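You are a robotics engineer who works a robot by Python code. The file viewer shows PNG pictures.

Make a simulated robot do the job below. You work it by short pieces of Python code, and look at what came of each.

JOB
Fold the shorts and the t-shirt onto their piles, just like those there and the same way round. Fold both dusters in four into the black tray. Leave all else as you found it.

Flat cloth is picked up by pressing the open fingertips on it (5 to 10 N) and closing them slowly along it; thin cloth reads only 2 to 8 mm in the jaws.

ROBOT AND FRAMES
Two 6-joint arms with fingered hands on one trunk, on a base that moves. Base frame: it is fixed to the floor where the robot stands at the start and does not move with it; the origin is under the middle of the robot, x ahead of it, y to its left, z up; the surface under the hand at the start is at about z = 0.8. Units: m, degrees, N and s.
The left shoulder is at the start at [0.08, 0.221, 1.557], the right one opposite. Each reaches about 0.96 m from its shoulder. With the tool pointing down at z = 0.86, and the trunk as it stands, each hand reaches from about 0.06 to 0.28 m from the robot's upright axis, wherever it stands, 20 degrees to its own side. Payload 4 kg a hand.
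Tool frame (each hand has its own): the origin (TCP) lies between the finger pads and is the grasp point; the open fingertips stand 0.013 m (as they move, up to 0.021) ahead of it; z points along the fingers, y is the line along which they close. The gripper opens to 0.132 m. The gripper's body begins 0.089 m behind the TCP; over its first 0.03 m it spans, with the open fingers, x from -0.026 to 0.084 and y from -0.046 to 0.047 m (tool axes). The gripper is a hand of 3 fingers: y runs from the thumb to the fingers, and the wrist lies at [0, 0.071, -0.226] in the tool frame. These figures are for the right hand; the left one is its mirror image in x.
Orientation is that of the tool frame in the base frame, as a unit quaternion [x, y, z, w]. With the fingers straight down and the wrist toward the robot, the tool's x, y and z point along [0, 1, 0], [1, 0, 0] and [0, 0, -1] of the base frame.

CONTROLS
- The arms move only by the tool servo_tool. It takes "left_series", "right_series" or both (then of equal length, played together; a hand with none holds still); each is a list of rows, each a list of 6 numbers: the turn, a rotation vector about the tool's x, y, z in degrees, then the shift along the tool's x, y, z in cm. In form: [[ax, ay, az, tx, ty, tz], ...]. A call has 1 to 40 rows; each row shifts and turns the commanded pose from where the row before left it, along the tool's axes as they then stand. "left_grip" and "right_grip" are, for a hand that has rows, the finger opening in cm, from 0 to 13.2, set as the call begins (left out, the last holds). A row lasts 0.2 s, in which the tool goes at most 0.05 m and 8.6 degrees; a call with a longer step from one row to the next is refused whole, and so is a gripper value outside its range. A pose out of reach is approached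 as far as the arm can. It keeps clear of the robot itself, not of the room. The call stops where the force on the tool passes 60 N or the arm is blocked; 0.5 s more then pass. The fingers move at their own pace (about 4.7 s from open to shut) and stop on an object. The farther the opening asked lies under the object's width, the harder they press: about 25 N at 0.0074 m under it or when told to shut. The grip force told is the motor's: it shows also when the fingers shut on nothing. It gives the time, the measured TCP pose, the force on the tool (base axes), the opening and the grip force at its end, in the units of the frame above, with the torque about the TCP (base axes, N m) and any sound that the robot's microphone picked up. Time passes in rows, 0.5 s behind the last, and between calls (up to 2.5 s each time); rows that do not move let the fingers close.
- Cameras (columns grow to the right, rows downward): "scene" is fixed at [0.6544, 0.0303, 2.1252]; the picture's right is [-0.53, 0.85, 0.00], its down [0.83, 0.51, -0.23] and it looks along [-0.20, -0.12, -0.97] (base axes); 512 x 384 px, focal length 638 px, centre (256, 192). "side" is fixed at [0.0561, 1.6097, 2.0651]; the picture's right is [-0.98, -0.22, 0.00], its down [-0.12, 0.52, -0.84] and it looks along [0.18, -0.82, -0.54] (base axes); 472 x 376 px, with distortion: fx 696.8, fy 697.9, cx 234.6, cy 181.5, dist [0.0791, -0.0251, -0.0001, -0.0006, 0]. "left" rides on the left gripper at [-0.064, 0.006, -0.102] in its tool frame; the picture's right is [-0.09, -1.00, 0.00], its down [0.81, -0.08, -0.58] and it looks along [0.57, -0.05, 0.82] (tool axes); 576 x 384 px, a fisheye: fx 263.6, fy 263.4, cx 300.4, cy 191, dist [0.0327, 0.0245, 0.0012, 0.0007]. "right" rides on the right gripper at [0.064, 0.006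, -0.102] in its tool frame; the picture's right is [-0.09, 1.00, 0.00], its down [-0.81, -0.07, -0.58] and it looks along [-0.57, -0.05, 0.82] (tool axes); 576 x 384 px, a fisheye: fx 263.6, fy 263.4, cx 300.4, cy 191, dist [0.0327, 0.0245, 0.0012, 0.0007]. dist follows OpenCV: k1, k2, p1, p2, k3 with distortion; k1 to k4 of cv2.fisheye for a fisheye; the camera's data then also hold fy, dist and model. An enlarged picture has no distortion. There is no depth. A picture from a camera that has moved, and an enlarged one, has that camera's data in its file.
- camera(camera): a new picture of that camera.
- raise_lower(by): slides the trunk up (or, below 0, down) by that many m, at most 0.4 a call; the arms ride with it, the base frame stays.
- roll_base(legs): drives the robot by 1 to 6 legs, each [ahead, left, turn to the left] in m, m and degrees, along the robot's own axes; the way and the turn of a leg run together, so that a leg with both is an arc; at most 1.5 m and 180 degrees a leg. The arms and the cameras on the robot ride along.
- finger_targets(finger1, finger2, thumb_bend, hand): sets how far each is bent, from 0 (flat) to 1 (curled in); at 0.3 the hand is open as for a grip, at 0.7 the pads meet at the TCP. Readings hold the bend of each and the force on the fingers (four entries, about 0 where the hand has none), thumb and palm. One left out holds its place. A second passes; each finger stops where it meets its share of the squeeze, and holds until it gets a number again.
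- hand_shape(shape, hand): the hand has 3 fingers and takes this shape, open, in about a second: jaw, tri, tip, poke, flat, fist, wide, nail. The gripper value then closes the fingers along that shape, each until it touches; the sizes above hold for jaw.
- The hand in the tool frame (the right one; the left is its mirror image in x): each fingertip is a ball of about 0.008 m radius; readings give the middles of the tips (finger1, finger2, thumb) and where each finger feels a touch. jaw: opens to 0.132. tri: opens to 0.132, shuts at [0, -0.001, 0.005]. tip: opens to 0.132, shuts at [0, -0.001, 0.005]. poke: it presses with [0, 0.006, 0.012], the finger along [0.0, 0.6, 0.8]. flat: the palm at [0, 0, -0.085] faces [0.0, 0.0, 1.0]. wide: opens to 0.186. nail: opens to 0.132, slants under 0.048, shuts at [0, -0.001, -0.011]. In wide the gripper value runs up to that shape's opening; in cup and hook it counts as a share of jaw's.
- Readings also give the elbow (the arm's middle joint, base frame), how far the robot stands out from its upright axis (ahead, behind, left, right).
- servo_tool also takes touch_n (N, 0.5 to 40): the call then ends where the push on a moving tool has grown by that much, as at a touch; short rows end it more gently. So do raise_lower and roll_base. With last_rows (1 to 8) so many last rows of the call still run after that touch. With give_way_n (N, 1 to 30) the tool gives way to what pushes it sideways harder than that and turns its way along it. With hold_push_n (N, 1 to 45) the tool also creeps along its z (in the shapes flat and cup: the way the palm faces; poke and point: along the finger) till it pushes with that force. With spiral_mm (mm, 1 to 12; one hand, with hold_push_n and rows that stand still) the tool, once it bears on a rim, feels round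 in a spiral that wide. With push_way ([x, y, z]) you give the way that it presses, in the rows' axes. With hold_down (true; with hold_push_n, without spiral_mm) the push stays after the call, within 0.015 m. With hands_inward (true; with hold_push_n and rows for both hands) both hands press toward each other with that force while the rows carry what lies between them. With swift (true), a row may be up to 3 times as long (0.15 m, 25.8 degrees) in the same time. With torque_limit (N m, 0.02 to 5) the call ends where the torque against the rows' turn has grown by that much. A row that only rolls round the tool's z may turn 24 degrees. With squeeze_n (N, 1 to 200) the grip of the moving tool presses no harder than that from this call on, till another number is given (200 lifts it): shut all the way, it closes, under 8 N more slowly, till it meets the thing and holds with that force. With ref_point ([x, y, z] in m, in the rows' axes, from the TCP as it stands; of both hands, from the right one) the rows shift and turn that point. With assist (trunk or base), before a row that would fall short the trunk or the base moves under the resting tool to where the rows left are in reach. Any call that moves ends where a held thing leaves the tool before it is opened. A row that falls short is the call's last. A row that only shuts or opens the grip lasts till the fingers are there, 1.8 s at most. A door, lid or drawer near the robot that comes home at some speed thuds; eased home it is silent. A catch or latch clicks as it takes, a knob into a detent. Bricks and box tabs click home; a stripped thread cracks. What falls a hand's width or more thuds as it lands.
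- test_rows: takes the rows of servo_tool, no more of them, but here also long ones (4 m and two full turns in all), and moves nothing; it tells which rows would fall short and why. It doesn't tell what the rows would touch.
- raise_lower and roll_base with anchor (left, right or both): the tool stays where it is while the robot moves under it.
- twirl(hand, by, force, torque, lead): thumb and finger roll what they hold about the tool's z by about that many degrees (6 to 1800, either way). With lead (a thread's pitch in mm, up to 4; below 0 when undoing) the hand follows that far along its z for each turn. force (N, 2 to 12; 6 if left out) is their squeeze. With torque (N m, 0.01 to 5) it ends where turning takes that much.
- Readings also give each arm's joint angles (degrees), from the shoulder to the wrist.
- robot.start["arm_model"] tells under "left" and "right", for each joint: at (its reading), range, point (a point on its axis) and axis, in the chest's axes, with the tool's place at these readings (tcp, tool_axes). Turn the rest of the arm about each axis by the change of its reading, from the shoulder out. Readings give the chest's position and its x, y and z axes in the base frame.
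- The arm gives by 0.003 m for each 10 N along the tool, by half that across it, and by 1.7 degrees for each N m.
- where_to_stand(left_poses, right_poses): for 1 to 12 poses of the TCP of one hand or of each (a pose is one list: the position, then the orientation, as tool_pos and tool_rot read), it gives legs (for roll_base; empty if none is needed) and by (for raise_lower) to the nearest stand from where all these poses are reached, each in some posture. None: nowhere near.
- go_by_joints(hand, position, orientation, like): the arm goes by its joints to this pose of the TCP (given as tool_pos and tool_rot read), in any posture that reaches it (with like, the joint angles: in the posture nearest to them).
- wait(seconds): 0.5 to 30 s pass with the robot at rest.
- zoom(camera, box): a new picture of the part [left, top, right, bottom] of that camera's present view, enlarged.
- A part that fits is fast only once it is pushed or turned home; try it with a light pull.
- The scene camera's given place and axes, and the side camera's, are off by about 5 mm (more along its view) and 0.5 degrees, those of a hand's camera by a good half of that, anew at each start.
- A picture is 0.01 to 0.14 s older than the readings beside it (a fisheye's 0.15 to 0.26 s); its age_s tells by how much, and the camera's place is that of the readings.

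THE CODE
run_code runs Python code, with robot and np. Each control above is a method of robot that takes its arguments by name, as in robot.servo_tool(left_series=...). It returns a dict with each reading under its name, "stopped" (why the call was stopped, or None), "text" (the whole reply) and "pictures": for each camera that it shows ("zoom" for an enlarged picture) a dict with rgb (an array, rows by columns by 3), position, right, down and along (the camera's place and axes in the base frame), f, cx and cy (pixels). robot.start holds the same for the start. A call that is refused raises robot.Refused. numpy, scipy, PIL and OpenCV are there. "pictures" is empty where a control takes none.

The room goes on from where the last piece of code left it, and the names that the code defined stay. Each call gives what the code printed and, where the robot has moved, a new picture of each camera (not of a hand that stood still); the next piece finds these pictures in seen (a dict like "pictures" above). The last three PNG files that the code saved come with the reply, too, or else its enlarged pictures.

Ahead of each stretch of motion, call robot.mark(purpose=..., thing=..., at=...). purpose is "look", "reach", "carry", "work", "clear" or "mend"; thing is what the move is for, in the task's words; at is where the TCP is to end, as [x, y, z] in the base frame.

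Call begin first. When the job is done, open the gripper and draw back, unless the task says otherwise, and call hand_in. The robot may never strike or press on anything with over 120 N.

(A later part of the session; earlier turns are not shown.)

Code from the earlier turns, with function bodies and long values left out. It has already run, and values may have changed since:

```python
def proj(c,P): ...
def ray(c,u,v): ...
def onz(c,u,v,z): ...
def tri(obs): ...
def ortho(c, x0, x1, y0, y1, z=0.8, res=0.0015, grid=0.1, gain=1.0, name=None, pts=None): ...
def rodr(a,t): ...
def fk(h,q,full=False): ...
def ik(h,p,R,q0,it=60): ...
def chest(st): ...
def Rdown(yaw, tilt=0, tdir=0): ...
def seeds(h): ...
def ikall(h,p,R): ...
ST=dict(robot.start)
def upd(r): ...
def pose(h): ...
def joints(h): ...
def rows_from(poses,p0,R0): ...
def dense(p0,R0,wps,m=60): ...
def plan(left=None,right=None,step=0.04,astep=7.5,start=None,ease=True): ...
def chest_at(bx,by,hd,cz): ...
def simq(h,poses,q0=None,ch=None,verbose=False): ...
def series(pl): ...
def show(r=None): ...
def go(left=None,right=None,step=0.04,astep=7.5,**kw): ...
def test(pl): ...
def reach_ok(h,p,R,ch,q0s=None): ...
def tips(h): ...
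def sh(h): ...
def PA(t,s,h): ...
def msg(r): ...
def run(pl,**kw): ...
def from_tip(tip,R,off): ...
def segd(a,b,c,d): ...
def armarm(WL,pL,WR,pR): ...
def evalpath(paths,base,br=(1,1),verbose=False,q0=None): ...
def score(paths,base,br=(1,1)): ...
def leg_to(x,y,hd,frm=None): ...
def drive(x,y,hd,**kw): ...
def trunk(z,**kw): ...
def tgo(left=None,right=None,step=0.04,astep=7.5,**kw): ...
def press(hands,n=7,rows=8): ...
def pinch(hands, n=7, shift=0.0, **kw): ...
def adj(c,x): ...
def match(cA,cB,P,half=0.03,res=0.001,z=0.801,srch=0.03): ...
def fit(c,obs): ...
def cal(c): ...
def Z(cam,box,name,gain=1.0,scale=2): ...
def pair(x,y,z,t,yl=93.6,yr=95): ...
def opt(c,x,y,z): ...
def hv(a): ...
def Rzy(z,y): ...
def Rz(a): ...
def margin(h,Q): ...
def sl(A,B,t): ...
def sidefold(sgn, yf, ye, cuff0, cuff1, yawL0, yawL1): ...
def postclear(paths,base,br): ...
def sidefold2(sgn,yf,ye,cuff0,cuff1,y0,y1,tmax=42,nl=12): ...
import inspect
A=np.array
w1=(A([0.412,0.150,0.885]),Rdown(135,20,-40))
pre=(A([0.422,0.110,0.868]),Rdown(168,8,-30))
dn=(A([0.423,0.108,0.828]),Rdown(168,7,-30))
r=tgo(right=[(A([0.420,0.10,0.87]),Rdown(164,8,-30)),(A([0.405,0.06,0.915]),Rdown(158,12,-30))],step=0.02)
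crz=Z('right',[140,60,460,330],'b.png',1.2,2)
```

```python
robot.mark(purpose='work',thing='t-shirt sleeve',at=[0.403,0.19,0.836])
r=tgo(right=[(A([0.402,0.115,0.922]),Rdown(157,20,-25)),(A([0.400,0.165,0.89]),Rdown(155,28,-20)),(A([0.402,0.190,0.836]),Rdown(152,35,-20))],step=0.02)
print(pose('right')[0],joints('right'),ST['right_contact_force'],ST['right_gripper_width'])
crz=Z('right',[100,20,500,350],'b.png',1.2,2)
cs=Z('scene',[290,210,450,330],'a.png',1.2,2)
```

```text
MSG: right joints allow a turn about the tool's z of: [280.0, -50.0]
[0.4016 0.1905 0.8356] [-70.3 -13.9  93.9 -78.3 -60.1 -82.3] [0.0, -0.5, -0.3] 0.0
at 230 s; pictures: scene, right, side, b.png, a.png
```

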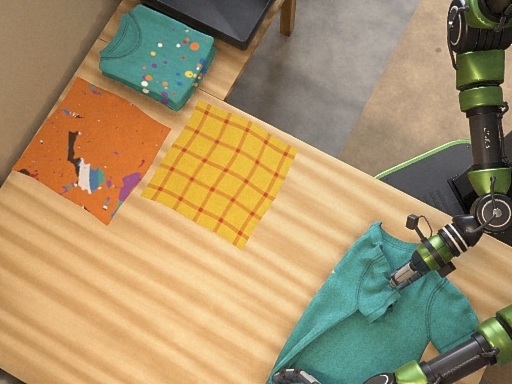

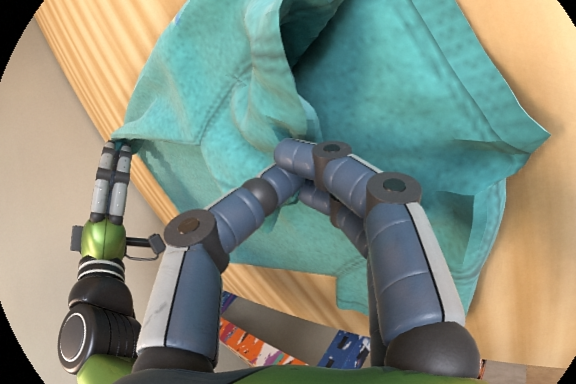

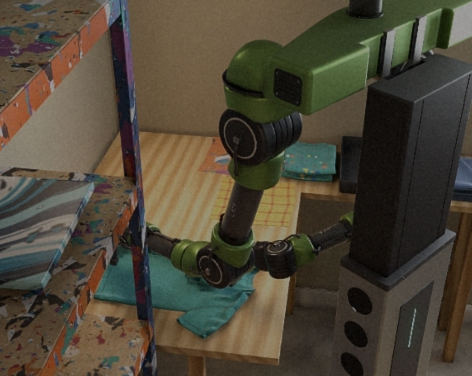

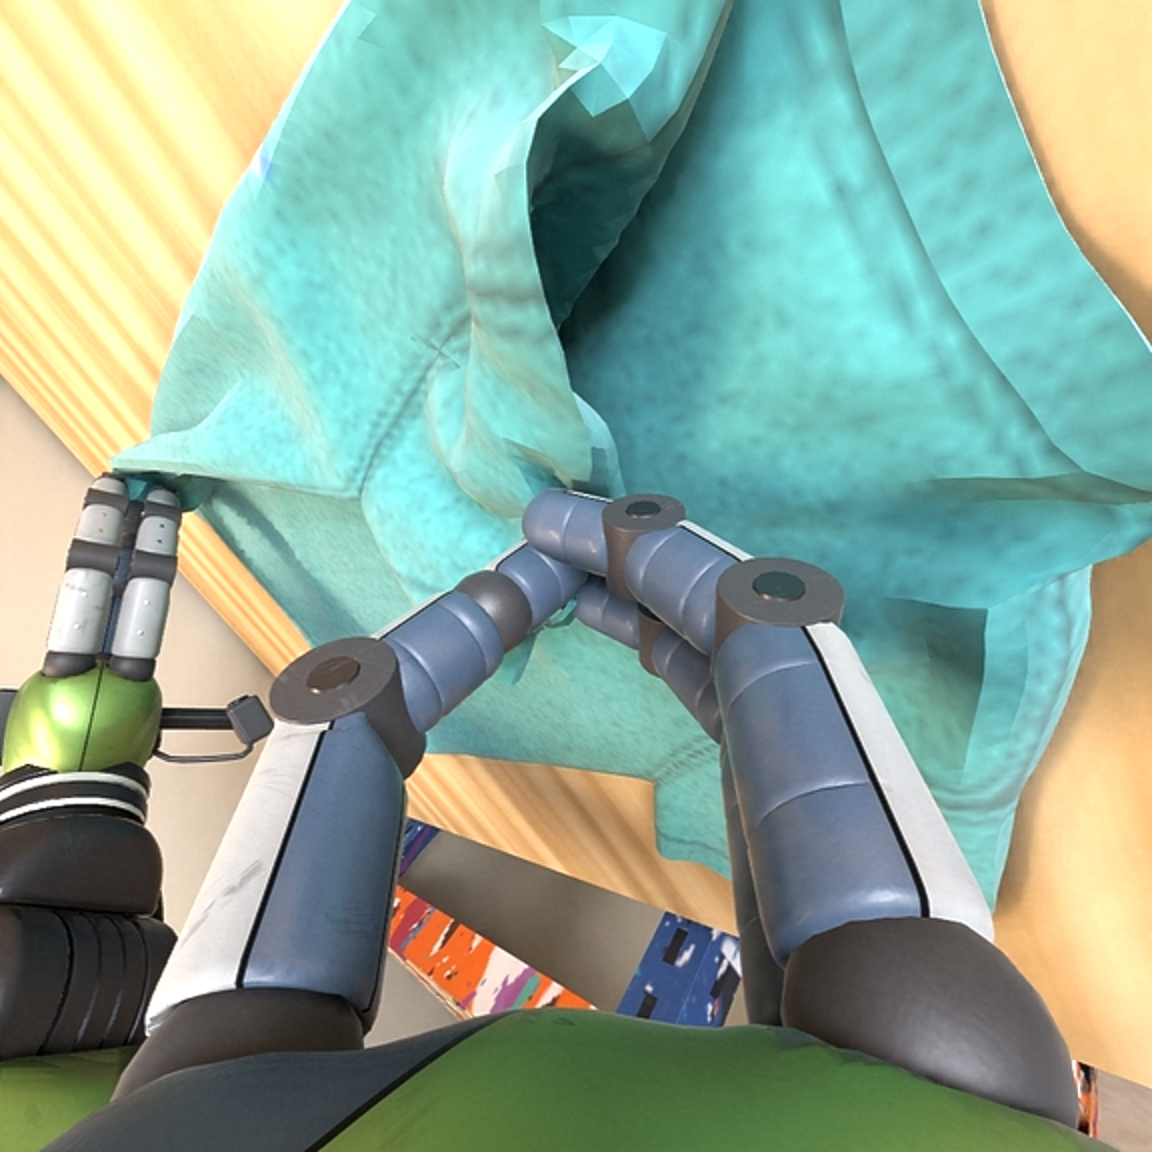

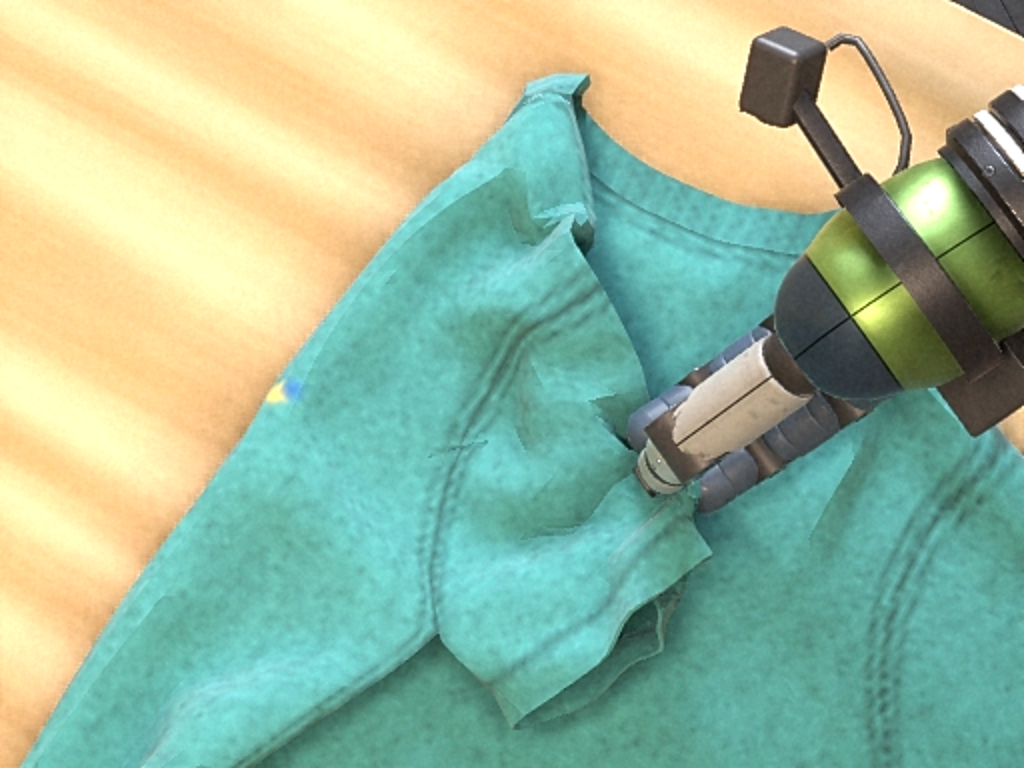

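```python
cs=Z('scene',[250,200,496,384],'a.png',1.1,2)
ortho(cs,0.25,0.78,0.0,0.42,z=0.81,res=0.0005,grid=0.05,gain=1.1,name='a.png')
cp=Z('scene',[85,0,235,112],'c.png',1.1,2)
ortho(cp,0.10,0.38,-0.66,-0.34,z=0.835,res=0.0005,grid=0.05,gain=1.1,name='c.png')
```

```text
at 230 s; pictures: a.png, c.png
```

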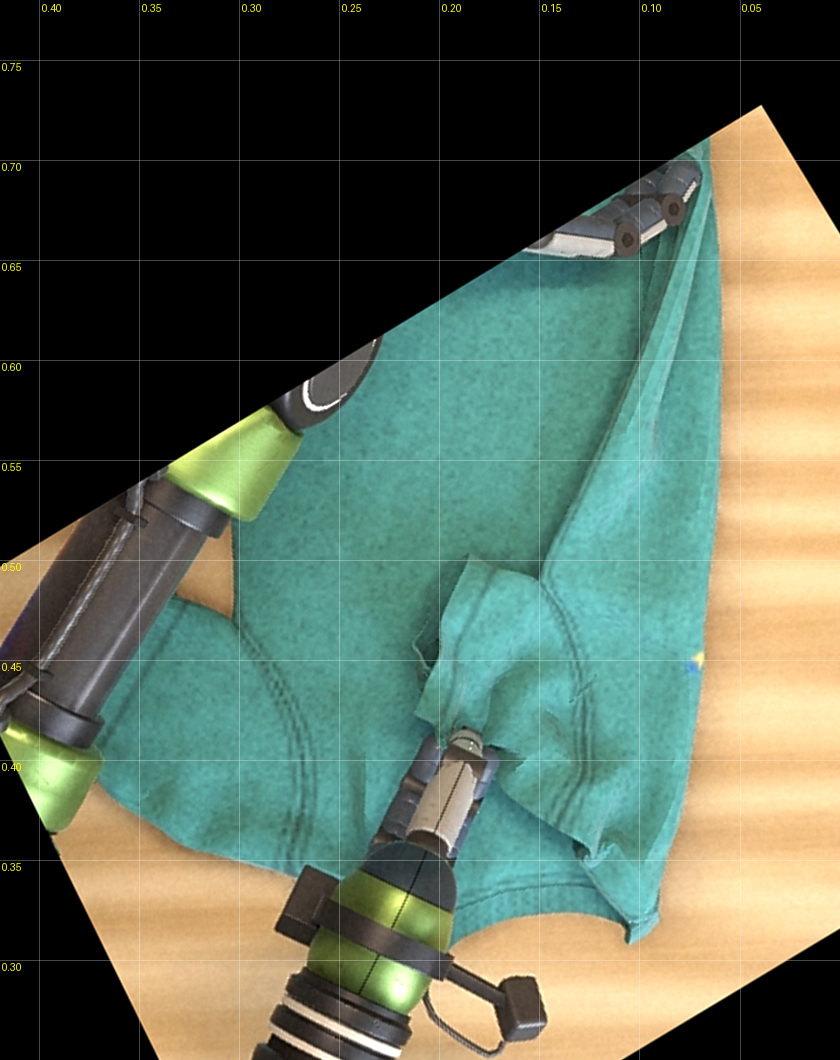

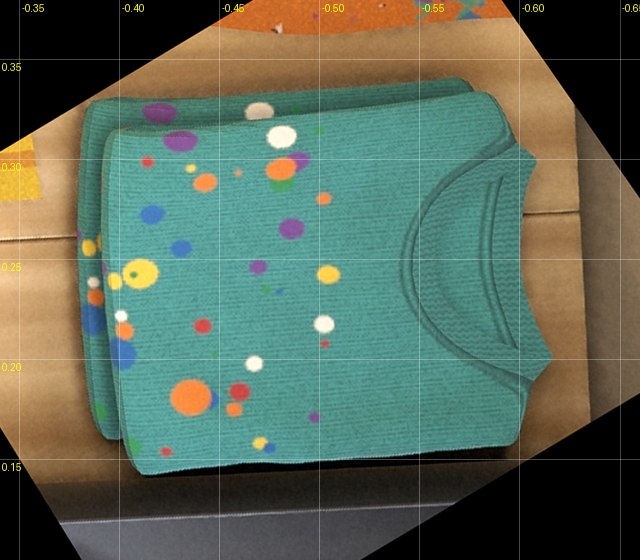

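```python
c1=Z('right',[70,90,190,190],'a.png',1.2,2)
c2=Z('left',[120,60,420,220],'b.png',1.8,2)
c3=Z('scene',[262,330,334,384],'c.png',1.2,2)
print(pose('left'),tips('left'))
```

```text
(array([0.6928, 0.0943, 0.838 ]), array([[ 0.00362234, -0.99997499,  0.00607425],
       [-0.71150797, -0.00684554, -0.70264468],
       [ 0.70266869, -0.00177666, -0.71151497]])) [array([0.68868712, 0.09922477, 0.8262148 ]), array([0.68957258, 0.0822937 , 0.84336399]), array([0.70031851, 0.09210022, 0.83616073])]
at 230 s; pictures: a.png, b.png, c.png
```

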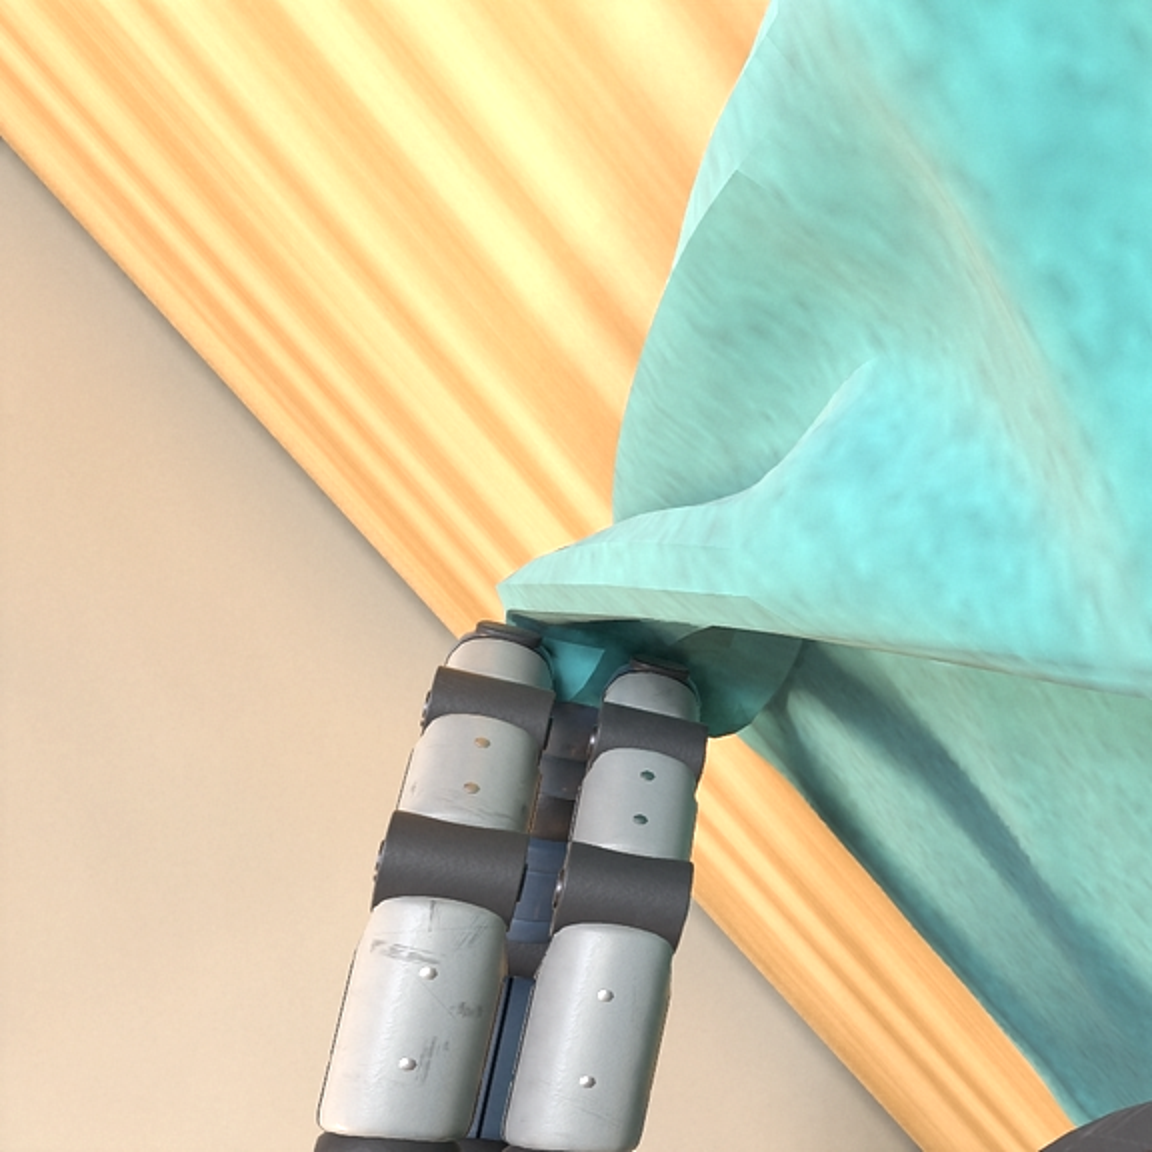

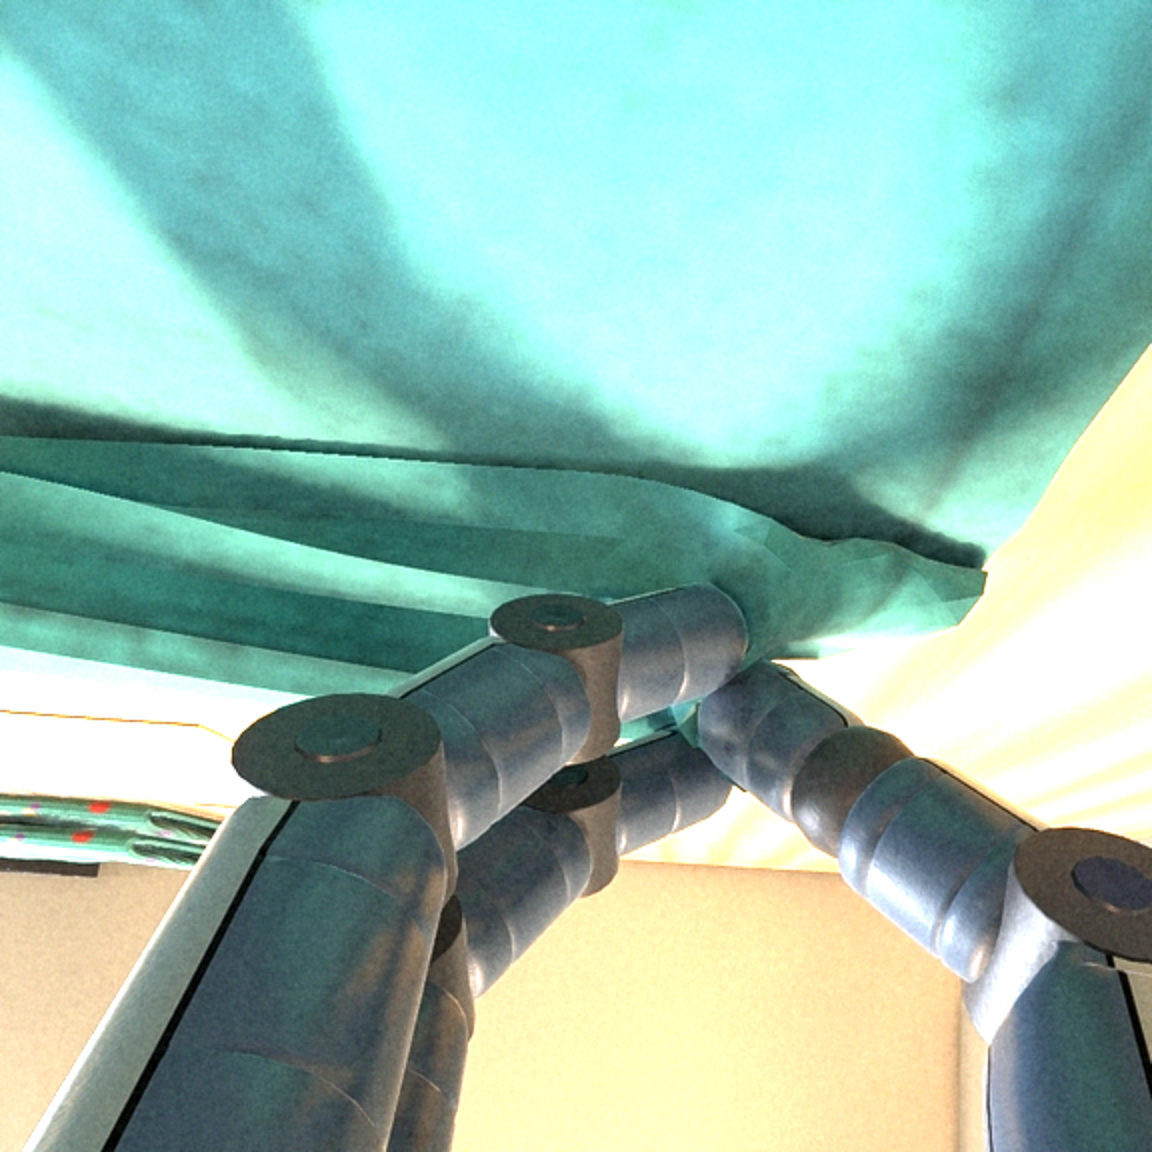

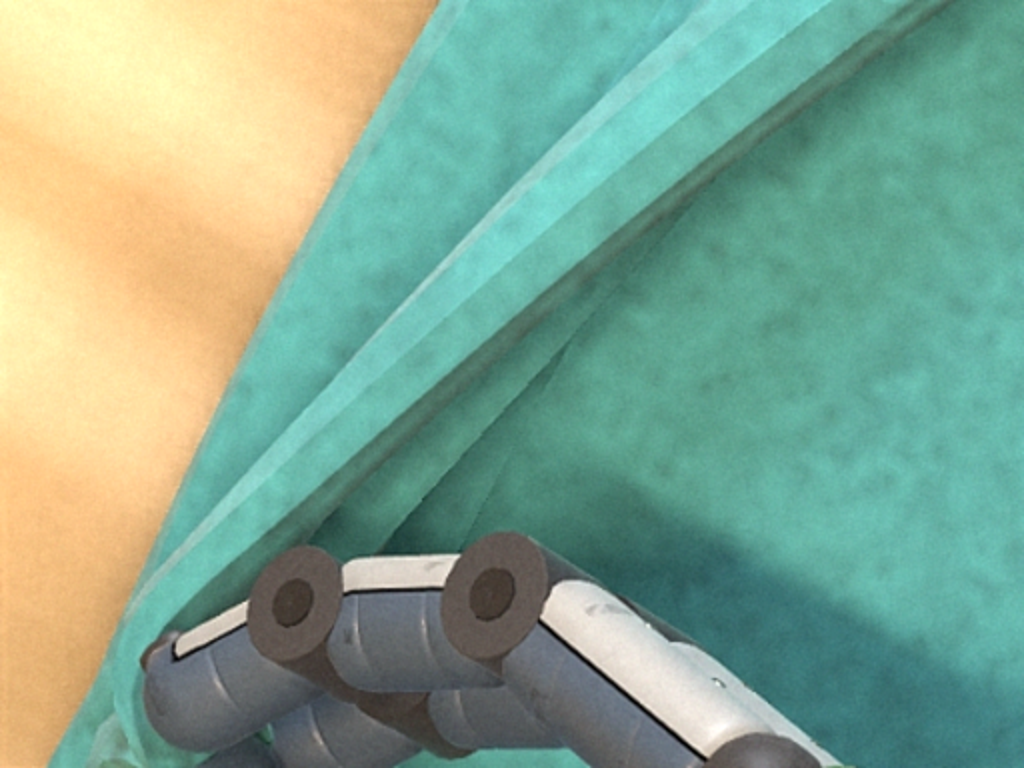

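```python
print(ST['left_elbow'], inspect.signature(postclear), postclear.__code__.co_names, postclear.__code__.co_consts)
Lw=[(A([0.695,0.108,0.842]),Rdown(180,45,-90)),(A([0.697,0.122,0.836]),Rdown(180,45,-90))]
Rw=[(A([0.392,0.115,0.895]),Rdown(152,30,-20)),(A([0.394,0.168,0.834]),Rdown(152,35,-20))]
simq('left',Lw,verbose=True); simq('right',Rw,verbose=True)
test(plan(left=Lw,right=Rw,step=0.02))
```

```text
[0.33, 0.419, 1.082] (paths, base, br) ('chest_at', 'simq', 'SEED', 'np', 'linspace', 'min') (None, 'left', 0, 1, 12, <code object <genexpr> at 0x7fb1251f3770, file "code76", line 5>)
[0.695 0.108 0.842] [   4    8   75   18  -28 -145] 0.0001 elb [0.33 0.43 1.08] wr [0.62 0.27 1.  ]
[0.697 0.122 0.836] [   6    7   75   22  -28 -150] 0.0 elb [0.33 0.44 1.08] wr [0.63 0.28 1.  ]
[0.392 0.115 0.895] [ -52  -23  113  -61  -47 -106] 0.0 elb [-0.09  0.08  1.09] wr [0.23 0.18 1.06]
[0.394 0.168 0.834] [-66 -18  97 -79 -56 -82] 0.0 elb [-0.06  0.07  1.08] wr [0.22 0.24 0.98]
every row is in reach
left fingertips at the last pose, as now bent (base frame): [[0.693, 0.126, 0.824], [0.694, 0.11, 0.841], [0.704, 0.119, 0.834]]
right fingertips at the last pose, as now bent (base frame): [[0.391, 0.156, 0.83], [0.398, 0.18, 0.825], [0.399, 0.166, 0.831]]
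at 230 s; pictures: scene, side
```

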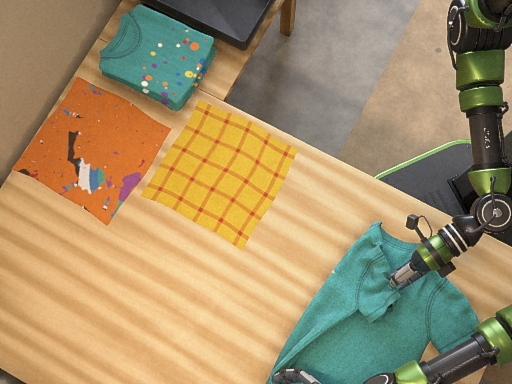

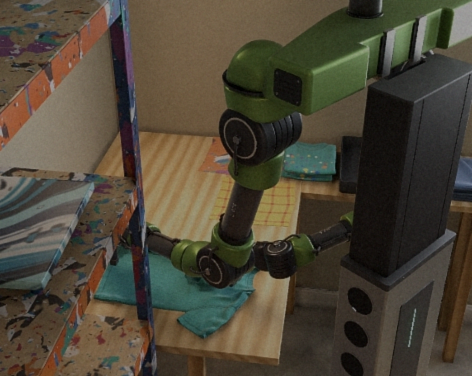

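```python
robot.mark(purpose='work',thing='t-shirt side fold',at=[0.394,0.168,0.834])
Lw=[(A([0.695,0.106,0.842]),Rdown(180,44,-90)),(A([0.697,0.119,0.836]),Rdown(180,43,-90))]
Rw=[(A([0.392,0.108,0.897]),Rdown(152,30,-20)),(A([0.394,0.168,0.834]),Rdown(152,35,-20))]
r=tgo(left=Lw,right=Rw,step=0.018)
print(ST['left_contact_force'],ST['right_contact_force'],ST['left_elbow'])
cs=Z('scene',[250,200,496,384],'a.png',1.1,2)
ortho(cs,0.25,0.78,0.0,0.42,z=0.81,res=0.0005,grid=0.05,gain=1.1,name='a.png')
c1=Z('right',[50,70,210,210],'b.png',1.2,2)
```

```text
MSG: left joints allow a turn about the tool's z of: [10.0, -340.0] | right joints allow a turn about the tool's z of: [290.0, -40.0]
[0.4, 0.6, 0.4] [0.5, -0.5, -0.6] [0.327, 0.426, 1.08]
at 232 s; pictures: scene, right, left, side, a.png, b.png
```

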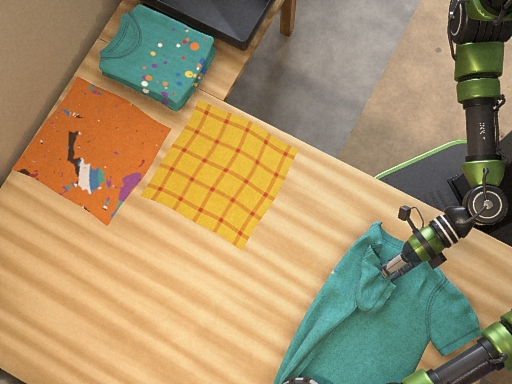

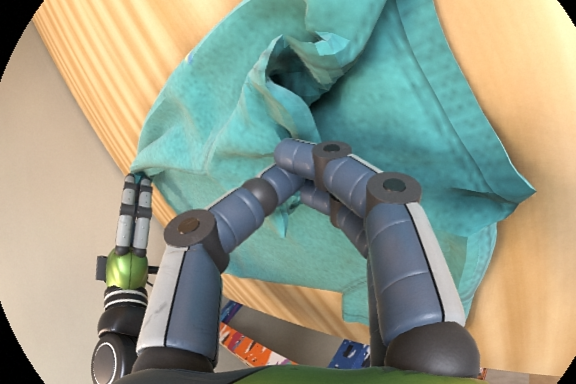

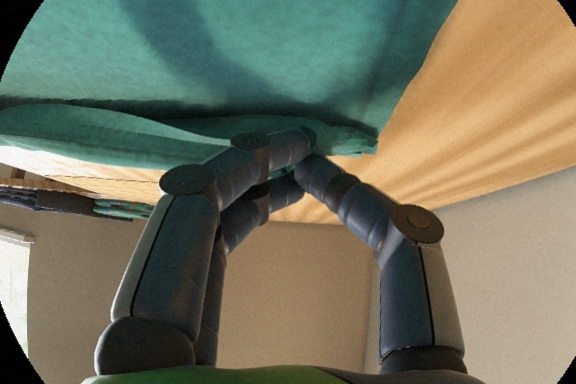

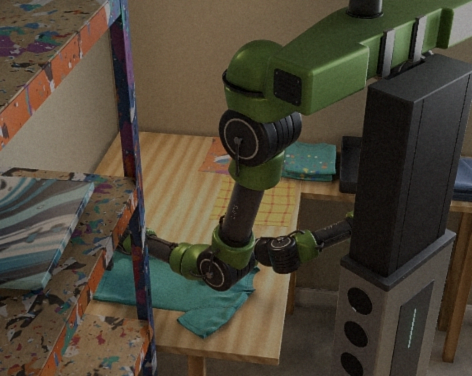

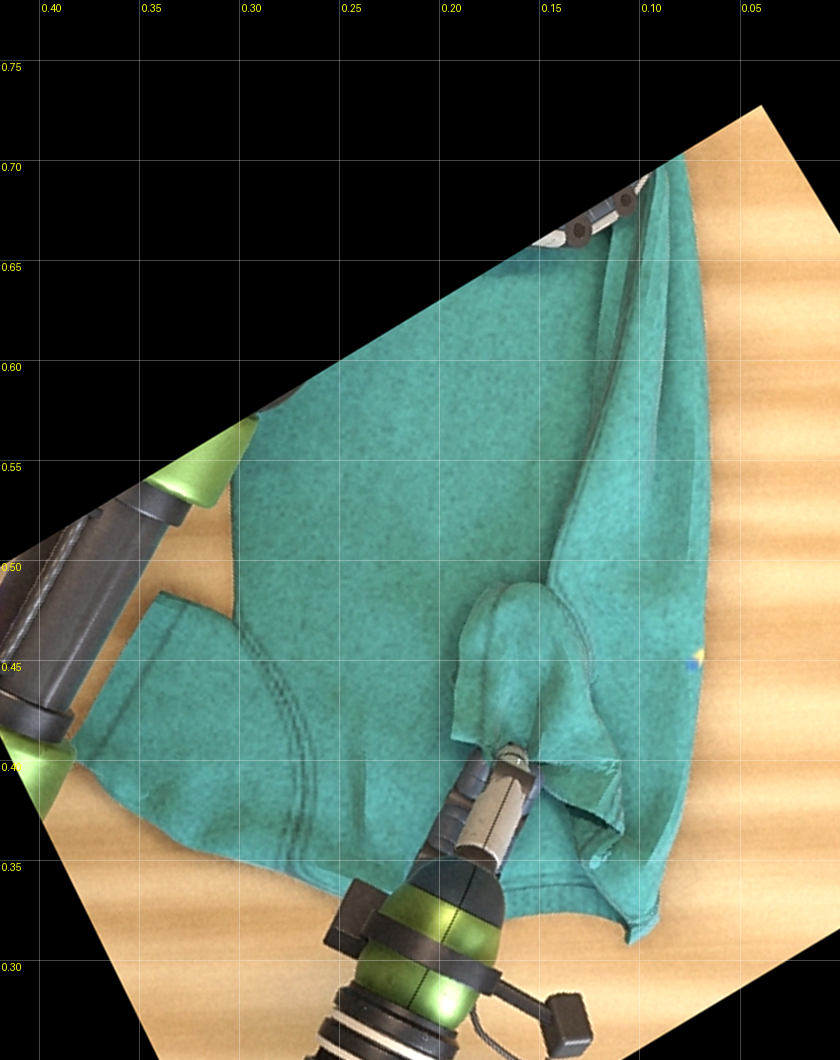

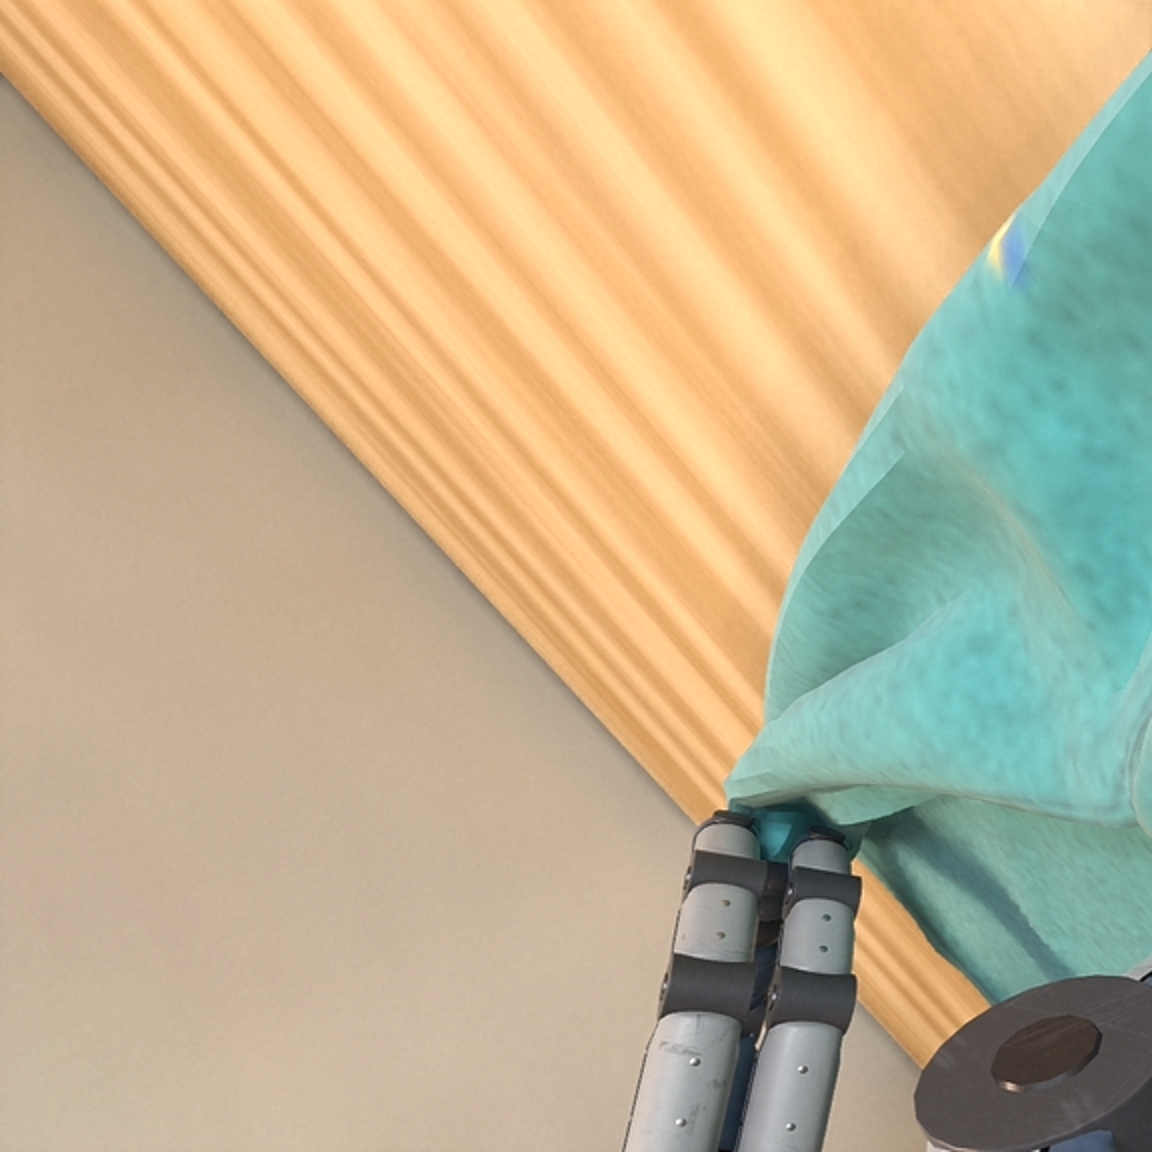

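```python
robot.mark(purpose='work',thing='t-shirt side fold',at=[0.400,0.194,0.830])
Lw=[(A([0.695,0.098,0.835]),Rdown(180,44,-90))]
Rw=[(A([0.399,0.194,0.831]),Rdown(152,35,-20))]
r=tgo(left=Lw,right=Rw,step=0.012)
robot.mark(purpose='clear',thing='t-shirt',at=[0.385,0.20,0.885])
r=robot.servo_tool(left_series=[[0]*6]*5,right_series=[[0]*6]*5,left_grip=2.6,right_grip=2.6); upd(r); msg(r)
Lw=[(A([0.695,0.103,0.885]),Rdown(180,35,-90))]
Rw=[(A([0.380,0.195,0.885]),Rdown(152,30,-20))]
r=tgo(left=Lw,right=Rw,step=0.02)
cs=Z('scene',[250,200,496,384],'a.png',1.1,2)
ortho(cs,0.25,0.78,0.0,0.42,z=0.81,res=0.0005,grid=0.05,gain=1.1,name='a.png')
c1=Z('left',[100,0,480,250],'b.png',1.5,2)
```

```text
MSG: left joints allow a turn about the tool's z of: [0.0, -330.0] | right joints allow a turn about the tool's z of: [280.0, -50.0]
MSG: left joints allow a turn about the tool's z of: [0.0, -330.0] | right joints allow a turn about the tool's z of: [280.0, -50.0]
MSG: left joints allow a turn about the tool's z of: [20.0, -330.0] | right joints allow a turn about the tool's z of: [90.0, -50.0]
at 237 s; pictures: scene, right, left, side, a.png, b.png
```

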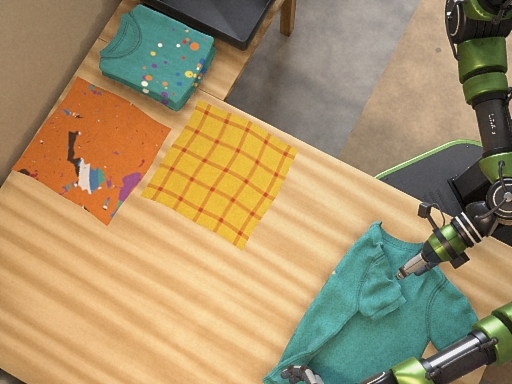

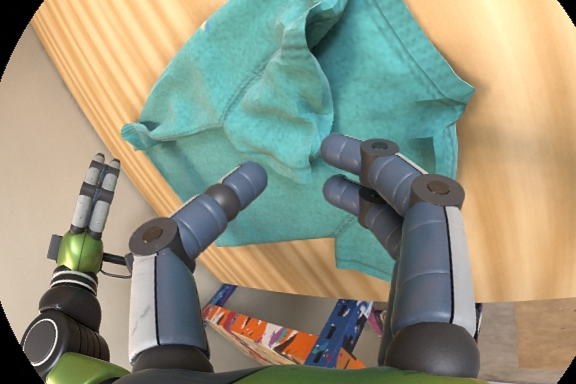

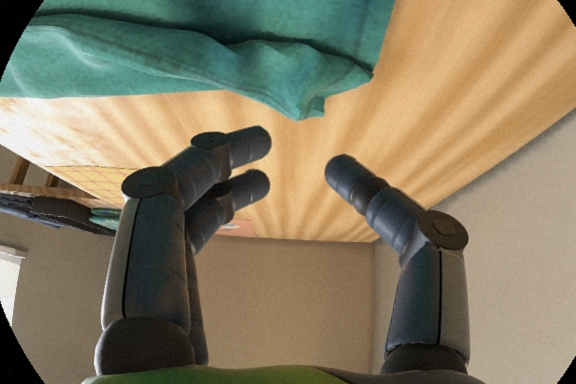

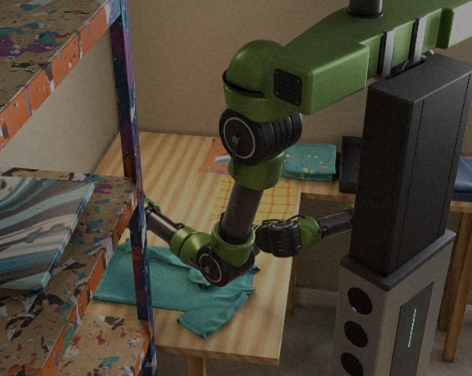

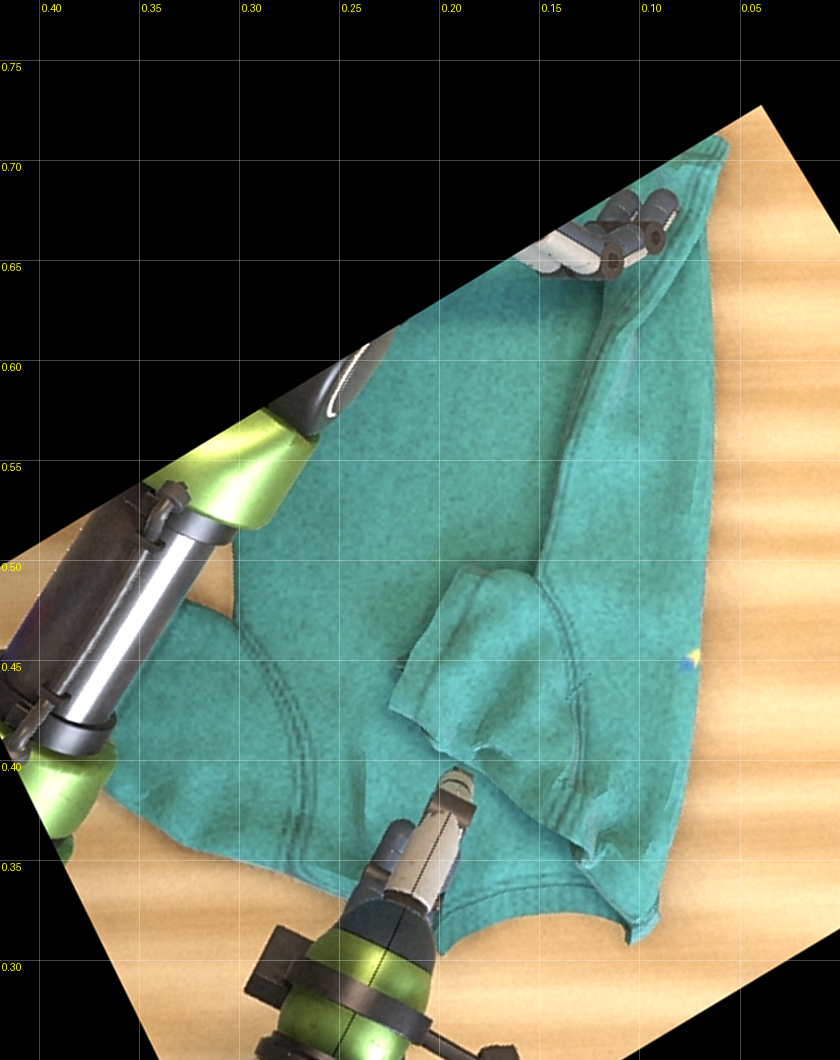

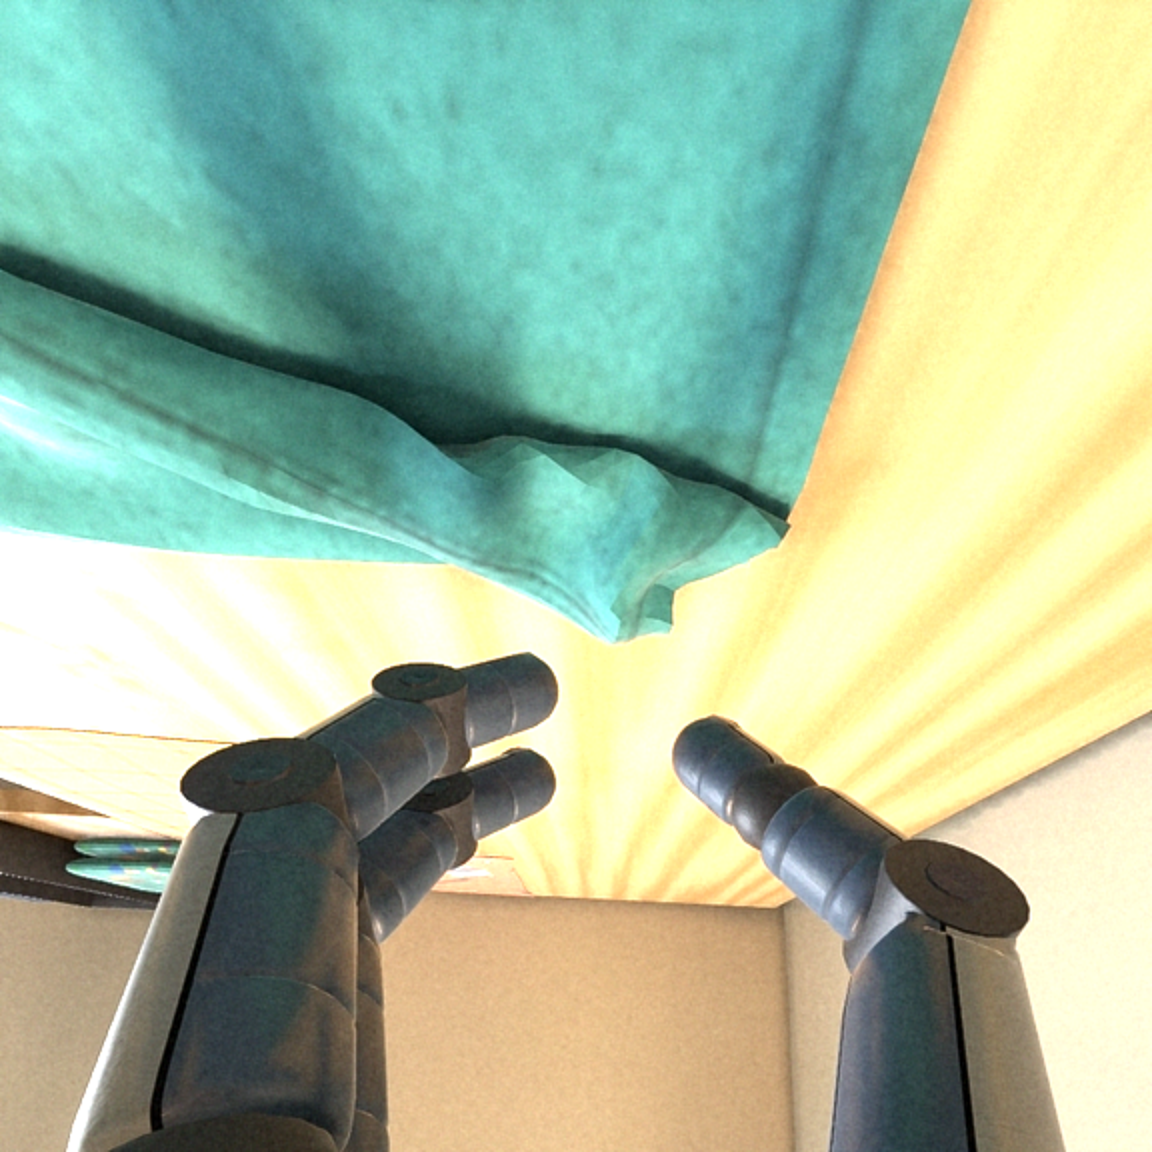

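```python
c1=Z('left',[220,20,400,140],'a.png',1.5,2)
c2=Z('right',[105,105,165,165],'b.png',1.1,2)
c3=Z('scene',[250,339,310,384],'c.png',1.2,2)
```

```text
at 237 s; pictures: a.png, b.png, c.png
```

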